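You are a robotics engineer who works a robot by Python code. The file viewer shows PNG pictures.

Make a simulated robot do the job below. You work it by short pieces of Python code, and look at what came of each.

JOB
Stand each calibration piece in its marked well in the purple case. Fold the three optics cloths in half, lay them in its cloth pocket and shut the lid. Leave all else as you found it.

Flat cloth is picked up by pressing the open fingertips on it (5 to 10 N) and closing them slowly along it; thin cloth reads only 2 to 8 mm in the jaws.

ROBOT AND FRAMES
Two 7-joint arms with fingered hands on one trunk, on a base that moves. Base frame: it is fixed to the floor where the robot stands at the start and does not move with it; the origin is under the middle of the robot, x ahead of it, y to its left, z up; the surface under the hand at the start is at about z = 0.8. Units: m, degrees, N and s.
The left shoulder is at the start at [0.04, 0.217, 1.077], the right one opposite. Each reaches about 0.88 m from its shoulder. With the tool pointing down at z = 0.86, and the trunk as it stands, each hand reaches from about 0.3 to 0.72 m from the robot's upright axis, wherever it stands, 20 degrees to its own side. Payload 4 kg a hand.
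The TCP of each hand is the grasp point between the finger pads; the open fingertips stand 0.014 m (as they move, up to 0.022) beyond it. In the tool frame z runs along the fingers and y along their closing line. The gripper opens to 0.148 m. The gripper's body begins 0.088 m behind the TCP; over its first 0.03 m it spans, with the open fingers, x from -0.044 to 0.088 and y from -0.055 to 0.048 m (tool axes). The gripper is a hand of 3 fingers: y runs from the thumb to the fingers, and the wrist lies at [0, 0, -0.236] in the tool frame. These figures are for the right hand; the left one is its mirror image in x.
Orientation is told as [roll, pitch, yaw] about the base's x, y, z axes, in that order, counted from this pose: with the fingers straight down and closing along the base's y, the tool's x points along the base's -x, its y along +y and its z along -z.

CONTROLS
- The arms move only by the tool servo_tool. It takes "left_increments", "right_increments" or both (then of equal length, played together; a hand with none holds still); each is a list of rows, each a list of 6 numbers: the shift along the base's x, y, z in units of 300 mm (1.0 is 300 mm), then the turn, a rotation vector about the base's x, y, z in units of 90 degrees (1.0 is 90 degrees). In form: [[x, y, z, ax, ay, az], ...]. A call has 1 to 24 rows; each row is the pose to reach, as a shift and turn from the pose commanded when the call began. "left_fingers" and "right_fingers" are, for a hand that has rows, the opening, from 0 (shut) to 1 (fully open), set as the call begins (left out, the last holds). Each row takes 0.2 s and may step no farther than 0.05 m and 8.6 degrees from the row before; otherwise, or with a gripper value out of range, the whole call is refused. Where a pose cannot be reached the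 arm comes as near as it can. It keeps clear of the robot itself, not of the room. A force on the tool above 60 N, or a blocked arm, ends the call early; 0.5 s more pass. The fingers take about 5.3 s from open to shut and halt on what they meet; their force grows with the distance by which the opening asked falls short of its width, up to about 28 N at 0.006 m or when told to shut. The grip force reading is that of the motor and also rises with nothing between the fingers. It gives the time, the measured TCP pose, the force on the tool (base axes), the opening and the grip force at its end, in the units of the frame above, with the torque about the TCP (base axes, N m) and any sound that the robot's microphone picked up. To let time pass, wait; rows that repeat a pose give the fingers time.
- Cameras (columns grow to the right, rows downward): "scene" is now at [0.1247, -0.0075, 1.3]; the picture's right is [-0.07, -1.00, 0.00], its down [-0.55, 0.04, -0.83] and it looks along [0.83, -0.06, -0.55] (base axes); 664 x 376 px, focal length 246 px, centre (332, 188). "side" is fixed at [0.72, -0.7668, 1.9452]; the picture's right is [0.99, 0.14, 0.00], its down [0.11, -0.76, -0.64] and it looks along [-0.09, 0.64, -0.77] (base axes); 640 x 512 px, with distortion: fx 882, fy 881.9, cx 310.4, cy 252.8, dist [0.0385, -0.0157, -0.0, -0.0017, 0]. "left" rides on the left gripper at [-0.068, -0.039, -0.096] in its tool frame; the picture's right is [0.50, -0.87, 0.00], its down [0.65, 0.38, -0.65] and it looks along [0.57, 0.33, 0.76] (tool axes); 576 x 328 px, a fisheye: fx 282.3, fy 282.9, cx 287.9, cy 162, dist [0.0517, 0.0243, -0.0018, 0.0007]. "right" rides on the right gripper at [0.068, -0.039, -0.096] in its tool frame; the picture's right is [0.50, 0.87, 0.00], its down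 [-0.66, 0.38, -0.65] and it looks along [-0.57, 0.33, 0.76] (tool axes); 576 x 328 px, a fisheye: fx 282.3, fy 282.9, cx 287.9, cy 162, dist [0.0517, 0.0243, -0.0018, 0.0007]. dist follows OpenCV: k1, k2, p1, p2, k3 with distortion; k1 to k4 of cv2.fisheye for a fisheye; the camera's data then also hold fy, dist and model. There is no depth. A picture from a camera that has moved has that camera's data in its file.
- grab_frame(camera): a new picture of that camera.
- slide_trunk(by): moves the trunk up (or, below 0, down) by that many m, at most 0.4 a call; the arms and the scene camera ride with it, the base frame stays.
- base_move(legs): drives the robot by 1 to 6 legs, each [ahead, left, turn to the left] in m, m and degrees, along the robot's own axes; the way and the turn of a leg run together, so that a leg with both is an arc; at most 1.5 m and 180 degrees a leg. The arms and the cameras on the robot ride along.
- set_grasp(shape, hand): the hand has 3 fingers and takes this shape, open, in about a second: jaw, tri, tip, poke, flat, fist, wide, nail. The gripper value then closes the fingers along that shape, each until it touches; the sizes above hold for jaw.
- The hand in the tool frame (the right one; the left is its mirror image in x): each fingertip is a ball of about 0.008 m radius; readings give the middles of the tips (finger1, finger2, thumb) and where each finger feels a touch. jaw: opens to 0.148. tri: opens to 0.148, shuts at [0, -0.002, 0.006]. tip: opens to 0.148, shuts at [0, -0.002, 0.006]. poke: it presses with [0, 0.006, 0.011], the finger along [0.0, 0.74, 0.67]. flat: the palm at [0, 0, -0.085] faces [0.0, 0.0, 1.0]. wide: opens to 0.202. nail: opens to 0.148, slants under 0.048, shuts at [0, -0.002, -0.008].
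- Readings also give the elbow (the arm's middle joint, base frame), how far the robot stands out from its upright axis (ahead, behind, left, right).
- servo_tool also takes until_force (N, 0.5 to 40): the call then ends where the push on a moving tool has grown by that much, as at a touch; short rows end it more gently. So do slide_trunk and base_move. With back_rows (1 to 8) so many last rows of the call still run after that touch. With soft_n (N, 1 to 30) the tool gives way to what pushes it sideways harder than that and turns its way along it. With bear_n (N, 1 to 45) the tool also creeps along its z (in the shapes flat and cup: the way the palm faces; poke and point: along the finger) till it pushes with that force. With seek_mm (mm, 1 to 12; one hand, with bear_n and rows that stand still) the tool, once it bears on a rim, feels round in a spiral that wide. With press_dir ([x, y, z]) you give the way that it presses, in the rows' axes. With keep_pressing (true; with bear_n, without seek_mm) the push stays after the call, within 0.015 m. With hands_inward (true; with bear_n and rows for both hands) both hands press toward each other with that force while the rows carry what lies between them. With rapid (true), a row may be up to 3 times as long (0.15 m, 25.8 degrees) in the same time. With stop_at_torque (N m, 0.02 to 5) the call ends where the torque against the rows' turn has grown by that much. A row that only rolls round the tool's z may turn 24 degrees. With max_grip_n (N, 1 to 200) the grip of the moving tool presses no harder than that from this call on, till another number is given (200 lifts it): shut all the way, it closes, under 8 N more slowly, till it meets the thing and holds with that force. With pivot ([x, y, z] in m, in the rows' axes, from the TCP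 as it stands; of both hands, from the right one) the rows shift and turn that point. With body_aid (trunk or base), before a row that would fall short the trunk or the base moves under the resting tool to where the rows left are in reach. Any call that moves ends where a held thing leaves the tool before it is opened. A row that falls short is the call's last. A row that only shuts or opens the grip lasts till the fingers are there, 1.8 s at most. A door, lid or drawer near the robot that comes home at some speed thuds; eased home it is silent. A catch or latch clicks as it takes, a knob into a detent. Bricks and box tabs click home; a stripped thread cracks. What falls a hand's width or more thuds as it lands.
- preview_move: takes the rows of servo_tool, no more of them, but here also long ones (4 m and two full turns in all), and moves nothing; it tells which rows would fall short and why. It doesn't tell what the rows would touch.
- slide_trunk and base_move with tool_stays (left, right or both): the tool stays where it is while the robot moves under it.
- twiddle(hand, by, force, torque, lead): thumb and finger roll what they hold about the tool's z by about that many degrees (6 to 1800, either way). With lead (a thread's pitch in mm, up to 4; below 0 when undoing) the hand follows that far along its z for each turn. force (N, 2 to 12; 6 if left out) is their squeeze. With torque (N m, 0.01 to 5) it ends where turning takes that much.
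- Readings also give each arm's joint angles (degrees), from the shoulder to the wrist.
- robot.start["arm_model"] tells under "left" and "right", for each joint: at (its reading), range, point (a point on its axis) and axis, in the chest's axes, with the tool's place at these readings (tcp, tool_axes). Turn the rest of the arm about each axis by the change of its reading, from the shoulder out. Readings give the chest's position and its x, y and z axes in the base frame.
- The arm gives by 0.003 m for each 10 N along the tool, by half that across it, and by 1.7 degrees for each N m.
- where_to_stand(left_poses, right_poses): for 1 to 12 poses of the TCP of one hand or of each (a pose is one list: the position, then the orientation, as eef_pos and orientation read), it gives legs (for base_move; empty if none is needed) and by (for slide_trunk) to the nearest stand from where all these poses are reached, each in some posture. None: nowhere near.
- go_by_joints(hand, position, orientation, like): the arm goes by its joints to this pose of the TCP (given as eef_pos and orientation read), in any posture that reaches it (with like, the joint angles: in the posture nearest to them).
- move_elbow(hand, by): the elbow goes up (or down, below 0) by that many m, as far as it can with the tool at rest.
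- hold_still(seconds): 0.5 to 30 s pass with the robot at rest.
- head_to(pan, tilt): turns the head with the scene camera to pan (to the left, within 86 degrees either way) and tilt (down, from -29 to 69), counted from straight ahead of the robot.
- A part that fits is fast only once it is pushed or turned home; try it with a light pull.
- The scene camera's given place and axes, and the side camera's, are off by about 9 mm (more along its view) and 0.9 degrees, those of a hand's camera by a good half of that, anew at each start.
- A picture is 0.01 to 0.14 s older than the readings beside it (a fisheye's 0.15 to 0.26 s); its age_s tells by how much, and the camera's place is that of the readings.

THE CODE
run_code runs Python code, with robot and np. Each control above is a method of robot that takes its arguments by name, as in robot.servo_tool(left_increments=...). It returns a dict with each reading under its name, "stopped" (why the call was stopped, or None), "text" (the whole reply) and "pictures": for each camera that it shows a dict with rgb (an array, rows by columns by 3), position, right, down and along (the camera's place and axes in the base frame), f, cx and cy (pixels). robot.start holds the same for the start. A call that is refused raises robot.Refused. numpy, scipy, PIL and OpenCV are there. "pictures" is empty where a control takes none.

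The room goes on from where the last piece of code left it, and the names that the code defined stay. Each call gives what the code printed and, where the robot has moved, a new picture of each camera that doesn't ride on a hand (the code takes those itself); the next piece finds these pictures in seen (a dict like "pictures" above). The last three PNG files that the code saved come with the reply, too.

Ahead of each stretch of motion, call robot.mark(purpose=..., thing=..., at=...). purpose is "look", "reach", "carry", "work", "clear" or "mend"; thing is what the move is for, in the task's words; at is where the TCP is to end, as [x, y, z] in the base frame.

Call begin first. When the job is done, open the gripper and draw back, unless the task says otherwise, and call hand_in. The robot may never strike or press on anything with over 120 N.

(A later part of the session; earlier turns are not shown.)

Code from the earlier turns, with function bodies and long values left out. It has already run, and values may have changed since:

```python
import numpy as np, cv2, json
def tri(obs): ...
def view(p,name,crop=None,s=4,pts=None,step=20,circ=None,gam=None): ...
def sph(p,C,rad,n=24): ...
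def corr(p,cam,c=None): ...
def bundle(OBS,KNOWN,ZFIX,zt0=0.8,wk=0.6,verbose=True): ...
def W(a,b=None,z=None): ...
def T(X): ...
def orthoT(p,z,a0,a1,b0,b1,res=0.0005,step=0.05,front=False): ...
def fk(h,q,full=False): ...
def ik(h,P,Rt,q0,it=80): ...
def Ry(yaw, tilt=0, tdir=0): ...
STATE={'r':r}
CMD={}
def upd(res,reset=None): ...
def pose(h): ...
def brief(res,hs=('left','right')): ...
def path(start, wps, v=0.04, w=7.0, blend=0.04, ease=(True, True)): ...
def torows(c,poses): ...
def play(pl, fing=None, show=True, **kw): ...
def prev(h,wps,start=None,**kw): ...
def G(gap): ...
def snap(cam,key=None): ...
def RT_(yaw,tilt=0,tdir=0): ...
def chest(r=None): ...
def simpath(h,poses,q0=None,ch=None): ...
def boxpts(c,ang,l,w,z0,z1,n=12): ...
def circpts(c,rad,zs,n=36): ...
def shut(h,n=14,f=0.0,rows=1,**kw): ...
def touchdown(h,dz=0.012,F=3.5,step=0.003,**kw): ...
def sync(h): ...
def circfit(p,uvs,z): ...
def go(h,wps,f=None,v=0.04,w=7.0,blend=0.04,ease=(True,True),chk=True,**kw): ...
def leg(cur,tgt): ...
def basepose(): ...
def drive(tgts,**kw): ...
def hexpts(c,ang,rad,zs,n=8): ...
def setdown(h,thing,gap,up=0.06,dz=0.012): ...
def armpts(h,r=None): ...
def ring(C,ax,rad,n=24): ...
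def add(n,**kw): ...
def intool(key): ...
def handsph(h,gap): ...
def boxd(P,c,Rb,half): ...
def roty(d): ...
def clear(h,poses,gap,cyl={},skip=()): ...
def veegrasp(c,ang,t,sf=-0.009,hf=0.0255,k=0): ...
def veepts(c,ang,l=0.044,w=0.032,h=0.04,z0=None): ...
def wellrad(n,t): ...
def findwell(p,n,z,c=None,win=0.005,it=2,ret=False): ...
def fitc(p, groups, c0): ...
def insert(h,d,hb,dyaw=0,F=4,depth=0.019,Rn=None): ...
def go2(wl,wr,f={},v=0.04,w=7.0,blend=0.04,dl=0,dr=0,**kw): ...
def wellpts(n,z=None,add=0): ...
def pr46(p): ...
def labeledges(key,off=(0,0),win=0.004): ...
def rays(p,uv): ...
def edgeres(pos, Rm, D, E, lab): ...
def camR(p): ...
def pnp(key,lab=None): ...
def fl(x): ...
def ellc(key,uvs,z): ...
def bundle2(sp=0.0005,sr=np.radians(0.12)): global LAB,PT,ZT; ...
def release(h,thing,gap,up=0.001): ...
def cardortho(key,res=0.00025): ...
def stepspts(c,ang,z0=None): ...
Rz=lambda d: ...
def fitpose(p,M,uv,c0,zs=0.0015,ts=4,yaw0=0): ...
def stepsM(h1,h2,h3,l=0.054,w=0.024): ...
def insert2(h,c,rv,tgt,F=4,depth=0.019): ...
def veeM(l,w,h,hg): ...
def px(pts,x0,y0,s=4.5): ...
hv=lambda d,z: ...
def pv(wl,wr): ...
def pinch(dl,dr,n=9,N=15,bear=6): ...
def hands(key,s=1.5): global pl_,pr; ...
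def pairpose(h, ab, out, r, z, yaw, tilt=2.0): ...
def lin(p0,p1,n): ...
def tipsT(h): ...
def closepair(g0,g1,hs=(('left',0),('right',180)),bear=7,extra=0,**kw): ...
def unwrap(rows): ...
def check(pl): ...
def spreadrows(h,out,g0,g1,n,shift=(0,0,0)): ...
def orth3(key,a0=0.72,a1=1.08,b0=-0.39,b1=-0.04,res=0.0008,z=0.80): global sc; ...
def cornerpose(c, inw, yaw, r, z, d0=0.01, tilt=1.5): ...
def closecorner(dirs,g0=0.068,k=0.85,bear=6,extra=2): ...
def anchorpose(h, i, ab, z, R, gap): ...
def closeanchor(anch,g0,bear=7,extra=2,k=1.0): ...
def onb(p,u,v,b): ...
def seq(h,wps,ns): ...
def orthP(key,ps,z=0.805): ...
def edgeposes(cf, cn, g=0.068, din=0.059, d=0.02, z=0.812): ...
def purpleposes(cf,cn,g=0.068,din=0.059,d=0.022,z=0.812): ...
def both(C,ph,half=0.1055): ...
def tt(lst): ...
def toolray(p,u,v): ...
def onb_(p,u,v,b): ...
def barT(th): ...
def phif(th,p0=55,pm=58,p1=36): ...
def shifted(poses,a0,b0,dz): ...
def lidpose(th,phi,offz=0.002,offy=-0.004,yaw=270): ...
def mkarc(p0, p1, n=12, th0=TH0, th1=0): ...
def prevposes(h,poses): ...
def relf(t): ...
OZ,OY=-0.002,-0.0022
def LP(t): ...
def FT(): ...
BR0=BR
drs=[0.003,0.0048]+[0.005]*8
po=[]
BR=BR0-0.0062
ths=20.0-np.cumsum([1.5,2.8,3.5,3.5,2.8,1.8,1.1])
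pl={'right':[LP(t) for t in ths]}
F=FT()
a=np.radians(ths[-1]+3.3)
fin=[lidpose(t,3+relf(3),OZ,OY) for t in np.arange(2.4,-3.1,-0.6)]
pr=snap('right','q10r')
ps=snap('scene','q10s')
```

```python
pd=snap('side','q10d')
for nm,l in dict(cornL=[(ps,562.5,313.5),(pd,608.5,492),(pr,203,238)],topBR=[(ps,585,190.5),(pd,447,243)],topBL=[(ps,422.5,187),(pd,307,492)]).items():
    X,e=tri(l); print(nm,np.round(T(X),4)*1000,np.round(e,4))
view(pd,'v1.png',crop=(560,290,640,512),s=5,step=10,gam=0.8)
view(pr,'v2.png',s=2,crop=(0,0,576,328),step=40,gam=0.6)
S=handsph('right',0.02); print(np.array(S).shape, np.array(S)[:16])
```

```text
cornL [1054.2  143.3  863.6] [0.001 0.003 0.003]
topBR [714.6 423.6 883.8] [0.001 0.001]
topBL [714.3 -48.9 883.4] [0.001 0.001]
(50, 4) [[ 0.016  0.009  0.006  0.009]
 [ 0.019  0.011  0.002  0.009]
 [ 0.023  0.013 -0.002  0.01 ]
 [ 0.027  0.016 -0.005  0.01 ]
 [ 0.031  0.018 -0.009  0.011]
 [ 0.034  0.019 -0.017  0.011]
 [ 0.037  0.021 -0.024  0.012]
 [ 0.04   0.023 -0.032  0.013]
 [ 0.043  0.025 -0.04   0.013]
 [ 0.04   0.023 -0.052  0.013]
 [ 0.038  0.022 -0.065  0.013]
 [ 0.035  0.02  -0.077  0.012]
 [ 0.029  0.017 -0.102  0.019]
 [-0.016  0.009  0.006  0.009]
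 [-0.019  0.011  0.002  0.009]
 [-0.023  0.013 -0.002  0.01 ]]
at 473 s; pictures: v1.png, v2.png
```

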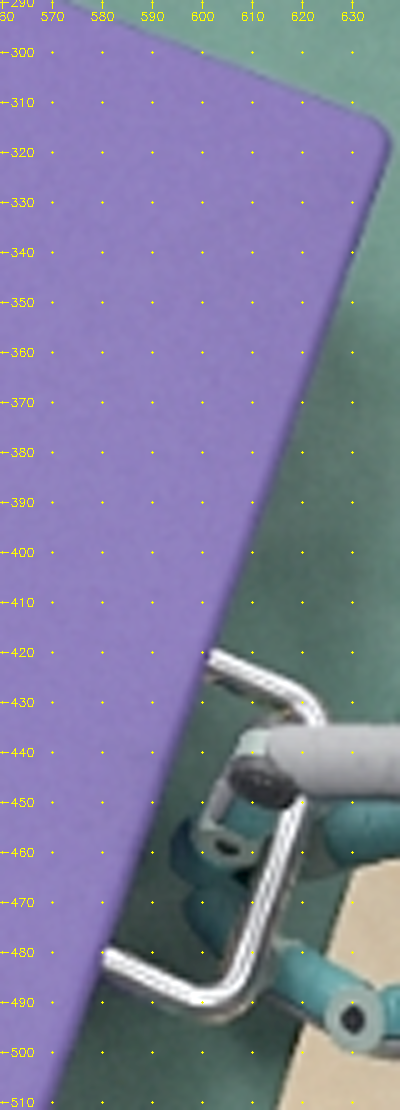

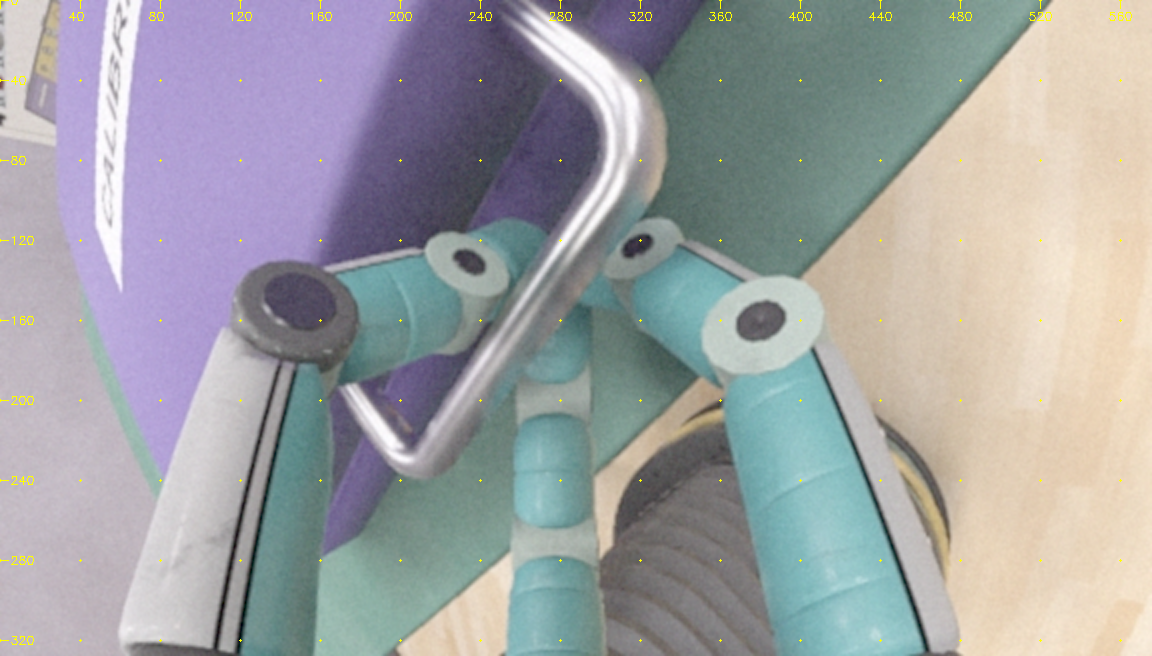

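```python
print('front-left top',onb_(ps,460.5,287,-0.046),'seam',onb_(ps,454,296.5,-0.046),'back top',onb_(ps,422.5,187,-0.046))
BAR=np.array([1.0535,0.861])
def clr(P,R,gap):
    S=np.array(handsph('right',gap)); X=np.array([T(P+R@s[:3]) for s in S]); r=S[:,3]
    inb=np.abs(X[:,1]-0.194)<0.06
    db=(np.hypot(X[:,0]-BAR[0],X[:,2]-BAR[1])-r-0.004)[inb].min()
    dx=np.maximum(X[:,0]-1.020,0); dz=np.maximum(X[:,2]-0.882,0)
    dl=(np.hypot(dx,dz)-r).min()
    dp=min((np.sqrt(np.maximum(X[:,0]-1.054,0)**2+(X[:,1]-b)**2+(X[:,2]-BAR[1])**2)-r-0.004).min() for b in (0.144,0.244))
    return np.array([db,dl,dp])*1000
P,R=pose('right'); print('now',clr(P,R,0.004))
def at(y,z,tilt):
    R=RT_(270,tilt,180); return (W(BAR[0],0.195,BAR[1])-R[:,1]*y-R[:,2]*z,R)
for tilt in (41,47):
  for y,z in [(-0.004,-0.012),(-0.005,-0.009),(-0.006,-0.009),(-0.005,-0.004),(-0.005,0.006),(-0.005,0.02)]:
    print(tilt,y,z,[clr(*at(y,z,tilt),g_).round(0) for g_ in (0.004,0.015,0.024,0.03)])
```

```text
front-left top [ 1.013 -0.046  0.878] seam [ 1.015 -0.046  0.838] back top [ 0.707 -0.046  0.877]
now [ 6.451  0.365 16.302]
41 -0.004 -0.012 [array([ 3.,  1., 13.]), array([ 5., -2., 13.]), array([ 7., -4., 13.]), array([ 8., -6., 13.])]
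41 -0.005 -0.009 [array([ 2.,  4., 14.]), array([ 5.,  1., 14.]), array([ 7., -1., 14.]), array([ 8., -3., 14.])]
41 -0.006 -0.009 [array([ 1.,  4., 15.]), array([ 5.,  2., 15.]), array([ 8., -1., 14.]), array([ 9., -2., 14.])]
41 -0.005 -0.004 [array([-1.,  7., 16.]), array([ 2.,  4., 15.]), array([ 5.,  3., 14.]), array([ 6.,  1., 14.])]
41 -0.005 0.006 [array([-8., 14., 18.]), array([-2., 12., 18.]), array([ 2., 11., 17.]), array([ 4.,  9., 17.])]
41 -0.005 0.02 [array([ 2., 26., 26.]), array([ 5., 24., 25.]), array([ 8., 22., 24.]), array([ 9., 20., 23.])]
47 -0.004 -0.012 [array([ 3.,  2., 13.]), array([ 5., -0., 13.]), array([ 7., -2., 13.]), array([ 8., -3., 13.])]
47 -0.005 -0.009 [array([ 2.,  5., 14.]), array([ 5.,  3., 14.]), array([ 7.,  1., 14.]), array([ 8.,  0., 14.])]
47 -0.006 -0.009 [array([ 1.,  6., 15.]), array([ 5.,  4., 15.]), array([ 8.,  2., 14.]), array([ 9.,  1., 14.])]
47 -0.005 -0.004 [array([-1.,  9., 16.]), array([ 2.,  7., 15.]), array([ 5.,  5., 14.]), array([ 6.,  4., 14.])]
47 -0.005 0.006 [array([-7., 17., 18.]), array([-2., 15., 18.]), array([ 2., 13., 17.]), array([ 4., 12., 17.])]
47 -0.005 0.02 [array([ 2., 29., 26.]), array([ 5., 27., 25.]), array([ 8., 25., 24.]), array([ 9., 23., 23.])]
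at 473 s; pictures: none, as the robot has not moved
```

```python
sync('right'); sync('left')
rows=[(-0.006,-0.013,42),(-0.0055,-0.010,44),(-0.005,-0.007,45),(-0.005,-0.0045,46),(-0.005,-0.001,47),(-0.005,0.006,47),(-0.005,0.017,47),(-0.005,0.032,46),(-0.005,0.048,44)]
po=[at(*r_) for r_ in rows]
for i,p_ in enumerate(po): print(i,clr(*p_,min(0.029,0.003+0.0056*(i+1))).round(0),clr(*p_,min(0.029,0.003+0.0056*i)).round(0))
endp=(W(1.06,0.30,1.06),RT_(270,25,180))
rest=path(po[-1],[(W(1.09,0.23,0.96),RT_(270,36,180)),endp],0.03,7,0.03)
print(len(rest),prevposes('right',po+rest))
```

```text
0 [ 6.  1. 14.] [ 4.  2. 15.]
1 [ 6.  2. 14.] [ 4.  3. 14.]
2 [ 5.  3. 14.] [ 4.  4. 14.]
3 [ 6.  4. 14.] [ 4.  5. 14.]
4 [ 5.  7. 15.] [ 4.  7. 15.]
5 [ 4. 12. 17.] [ 4. 12. 17.]
6 [ 7. 21. 22.] [ 7. 21. 22.]
7 [18. 33. 30.] [18. 33. 30.]
8 [33. 46. 41.] [33. 46. 41.]
9 every row is in reach
right fingertips at the last pose, as now bent (base frame): [[1.099, -0.063, 1.052], [1.094, -0.075, 1.052], [1.086, -0.065, 1.058]]
at 473 s; pictures: scene, side
```

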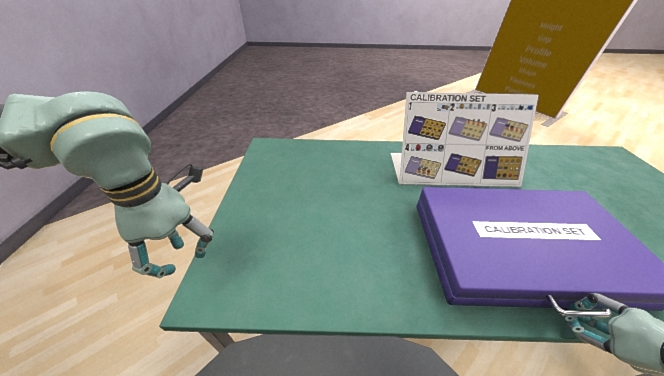

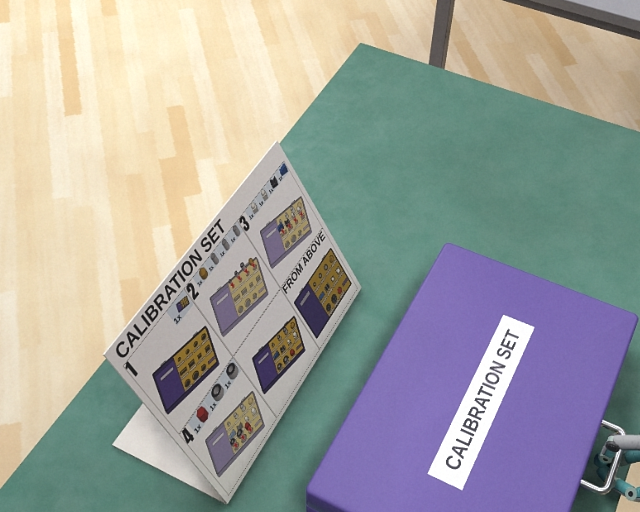

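```python
robot.mark(purpose='clear',thing='lid of the purple case',at=list(map(float,endp[0])))
play({'right':po},{'right':G(0.029)})
r_=STATE['r']
if r_['stopped'] is None and np.linalg.norm(np.array(r_['right_wrist_force'])-[-0.7,0.7,2])<2.5 and r_['right_finger_gap']>0.025:
    rest=path(CMD['right'],[(W(1.09,0.23,0.96),RT_(270,36,180)),endp],0.025,7,0.03)
    play({'right':rest,'left':[CMD['left']]*len(rest)},{'right':G(0.10),'left':G(0.10)})
ps=snap('scene','q11s'); pd=snap('side','q11d'); pr=snap('right','q11r')
view(ps,'v1.png',crop=(380,80,664,340),s=4,step=20,gam=0.8)
view(pr,'v2.png',s=2,crop=(0,0,576,328),step=40,gam=0.7)
print('front-left top',onb_(ps,460.5,287,-0.046))
```

```text
t 476.0 stopped: None base [1.1895, -0.7477, 160.8] chest z 1.1556
  right T [1.088 0.196 0.89 ] ori [-44.2, 0.1, -109.6] F [-0.9, 0.1, 1.8] M [-0.12, -0.35, 0.01] gap 0.031 grip 0.1
    q [120.2, 135.8, -118.9, 135.2, -130.7, 65.7, -13.8] elbow T [1.531 0.183 1.021] tips [[0.0197, 0.0102, 0.0051], [-0.02, 0.0106, 0.0062], [-0.0006, -0.0223, 0.006]]
  > right joints allow a turn about the tool's z of: [210.0, -230.0]
t 478.8 stopped: None base [1.1895, -0.7477, 160.8] chest z 1.1543
  right T [1.057 0.302 1.058] ori [-25.3, 0.2, -109.3] F [-0.5, 0.0, 0.6] M [-0.03, -0.13, 0.0] gap 0.0989 grip 0.1
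    q [97.4, 107.7, -71.8, 105.6, -119.7, 108.8, -36.2] elbow T [1.411 0.265 1.154] tips [[0.0495, 0.0291, 0.0064], [-0.0506, 0.0286, 0.006], [0.0001, -0.0573, 0.0057]]
  left T [ 1.015 -0.575  0.981] ori [0.2, -0.2, 170.8] F [-0.1, -0.9, 0.1] M [0.17, -0.01, 0.02] gap 0.0986 grip 0.0
    q [128.6, 56.1, -125.2, 132.6, -102.5, 89.7, -38.2] elbow T [ 1.147 -0.815  1.281] tips [[-0.05, 0.0288, 0.0055], [0.0494, 0.0294, 0.005], [-0.0006, -0.0582, 0.0054]]
  > left joints allow a turn about the tool's z of: [130.0, -210.0]
  > right joints allow a turn about the tool's z of: [240.0, -140.0]
front-left top [ 1.013 -0.046  0.877]
at 479 s; pictures: scene, side, v1.png, v2.png
```

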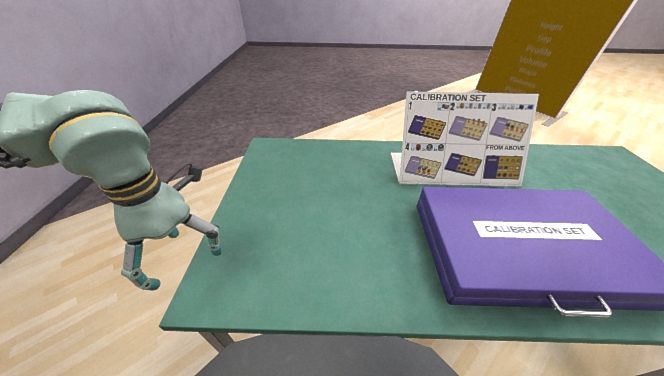

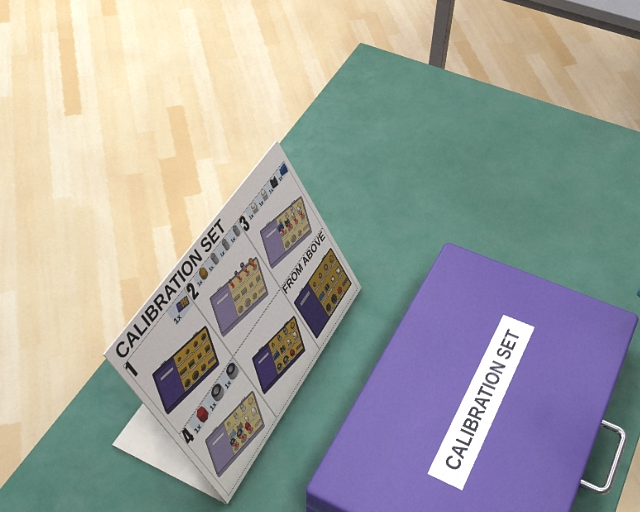

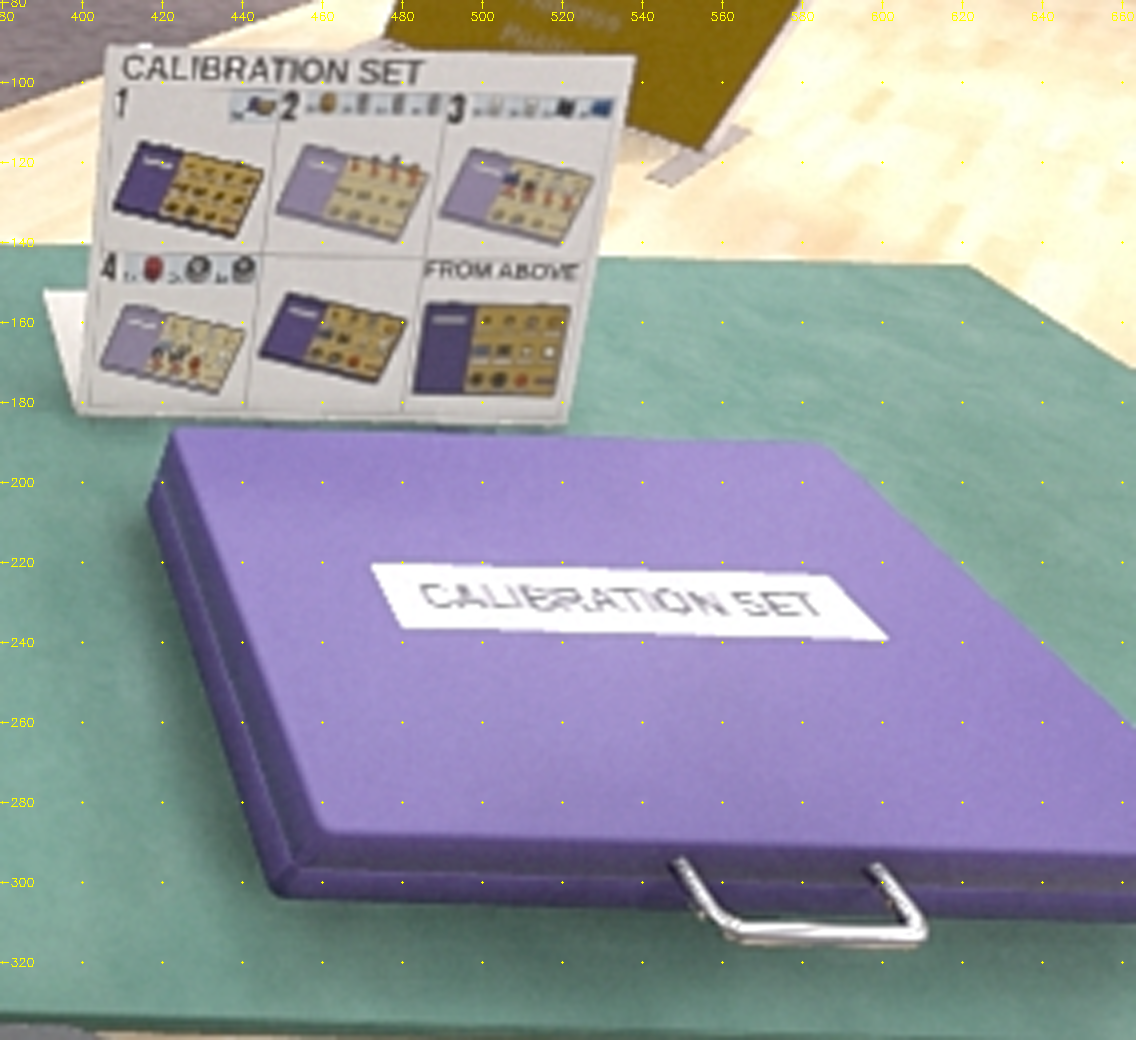

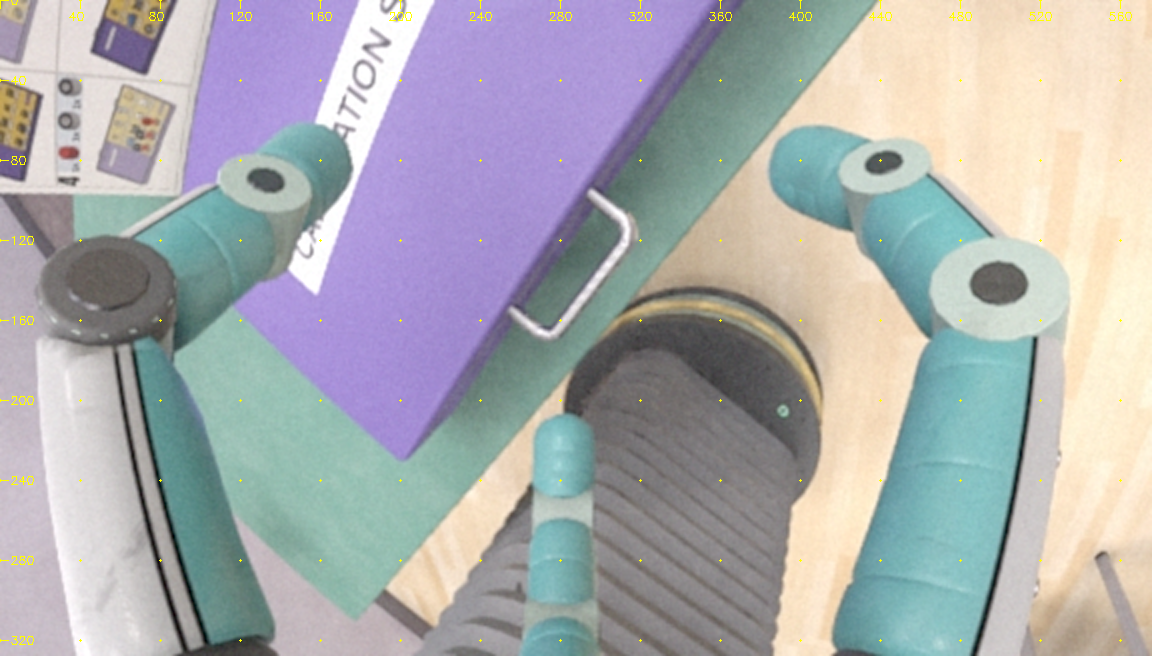

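Request:
hand_in()

```text
Handed in.
```

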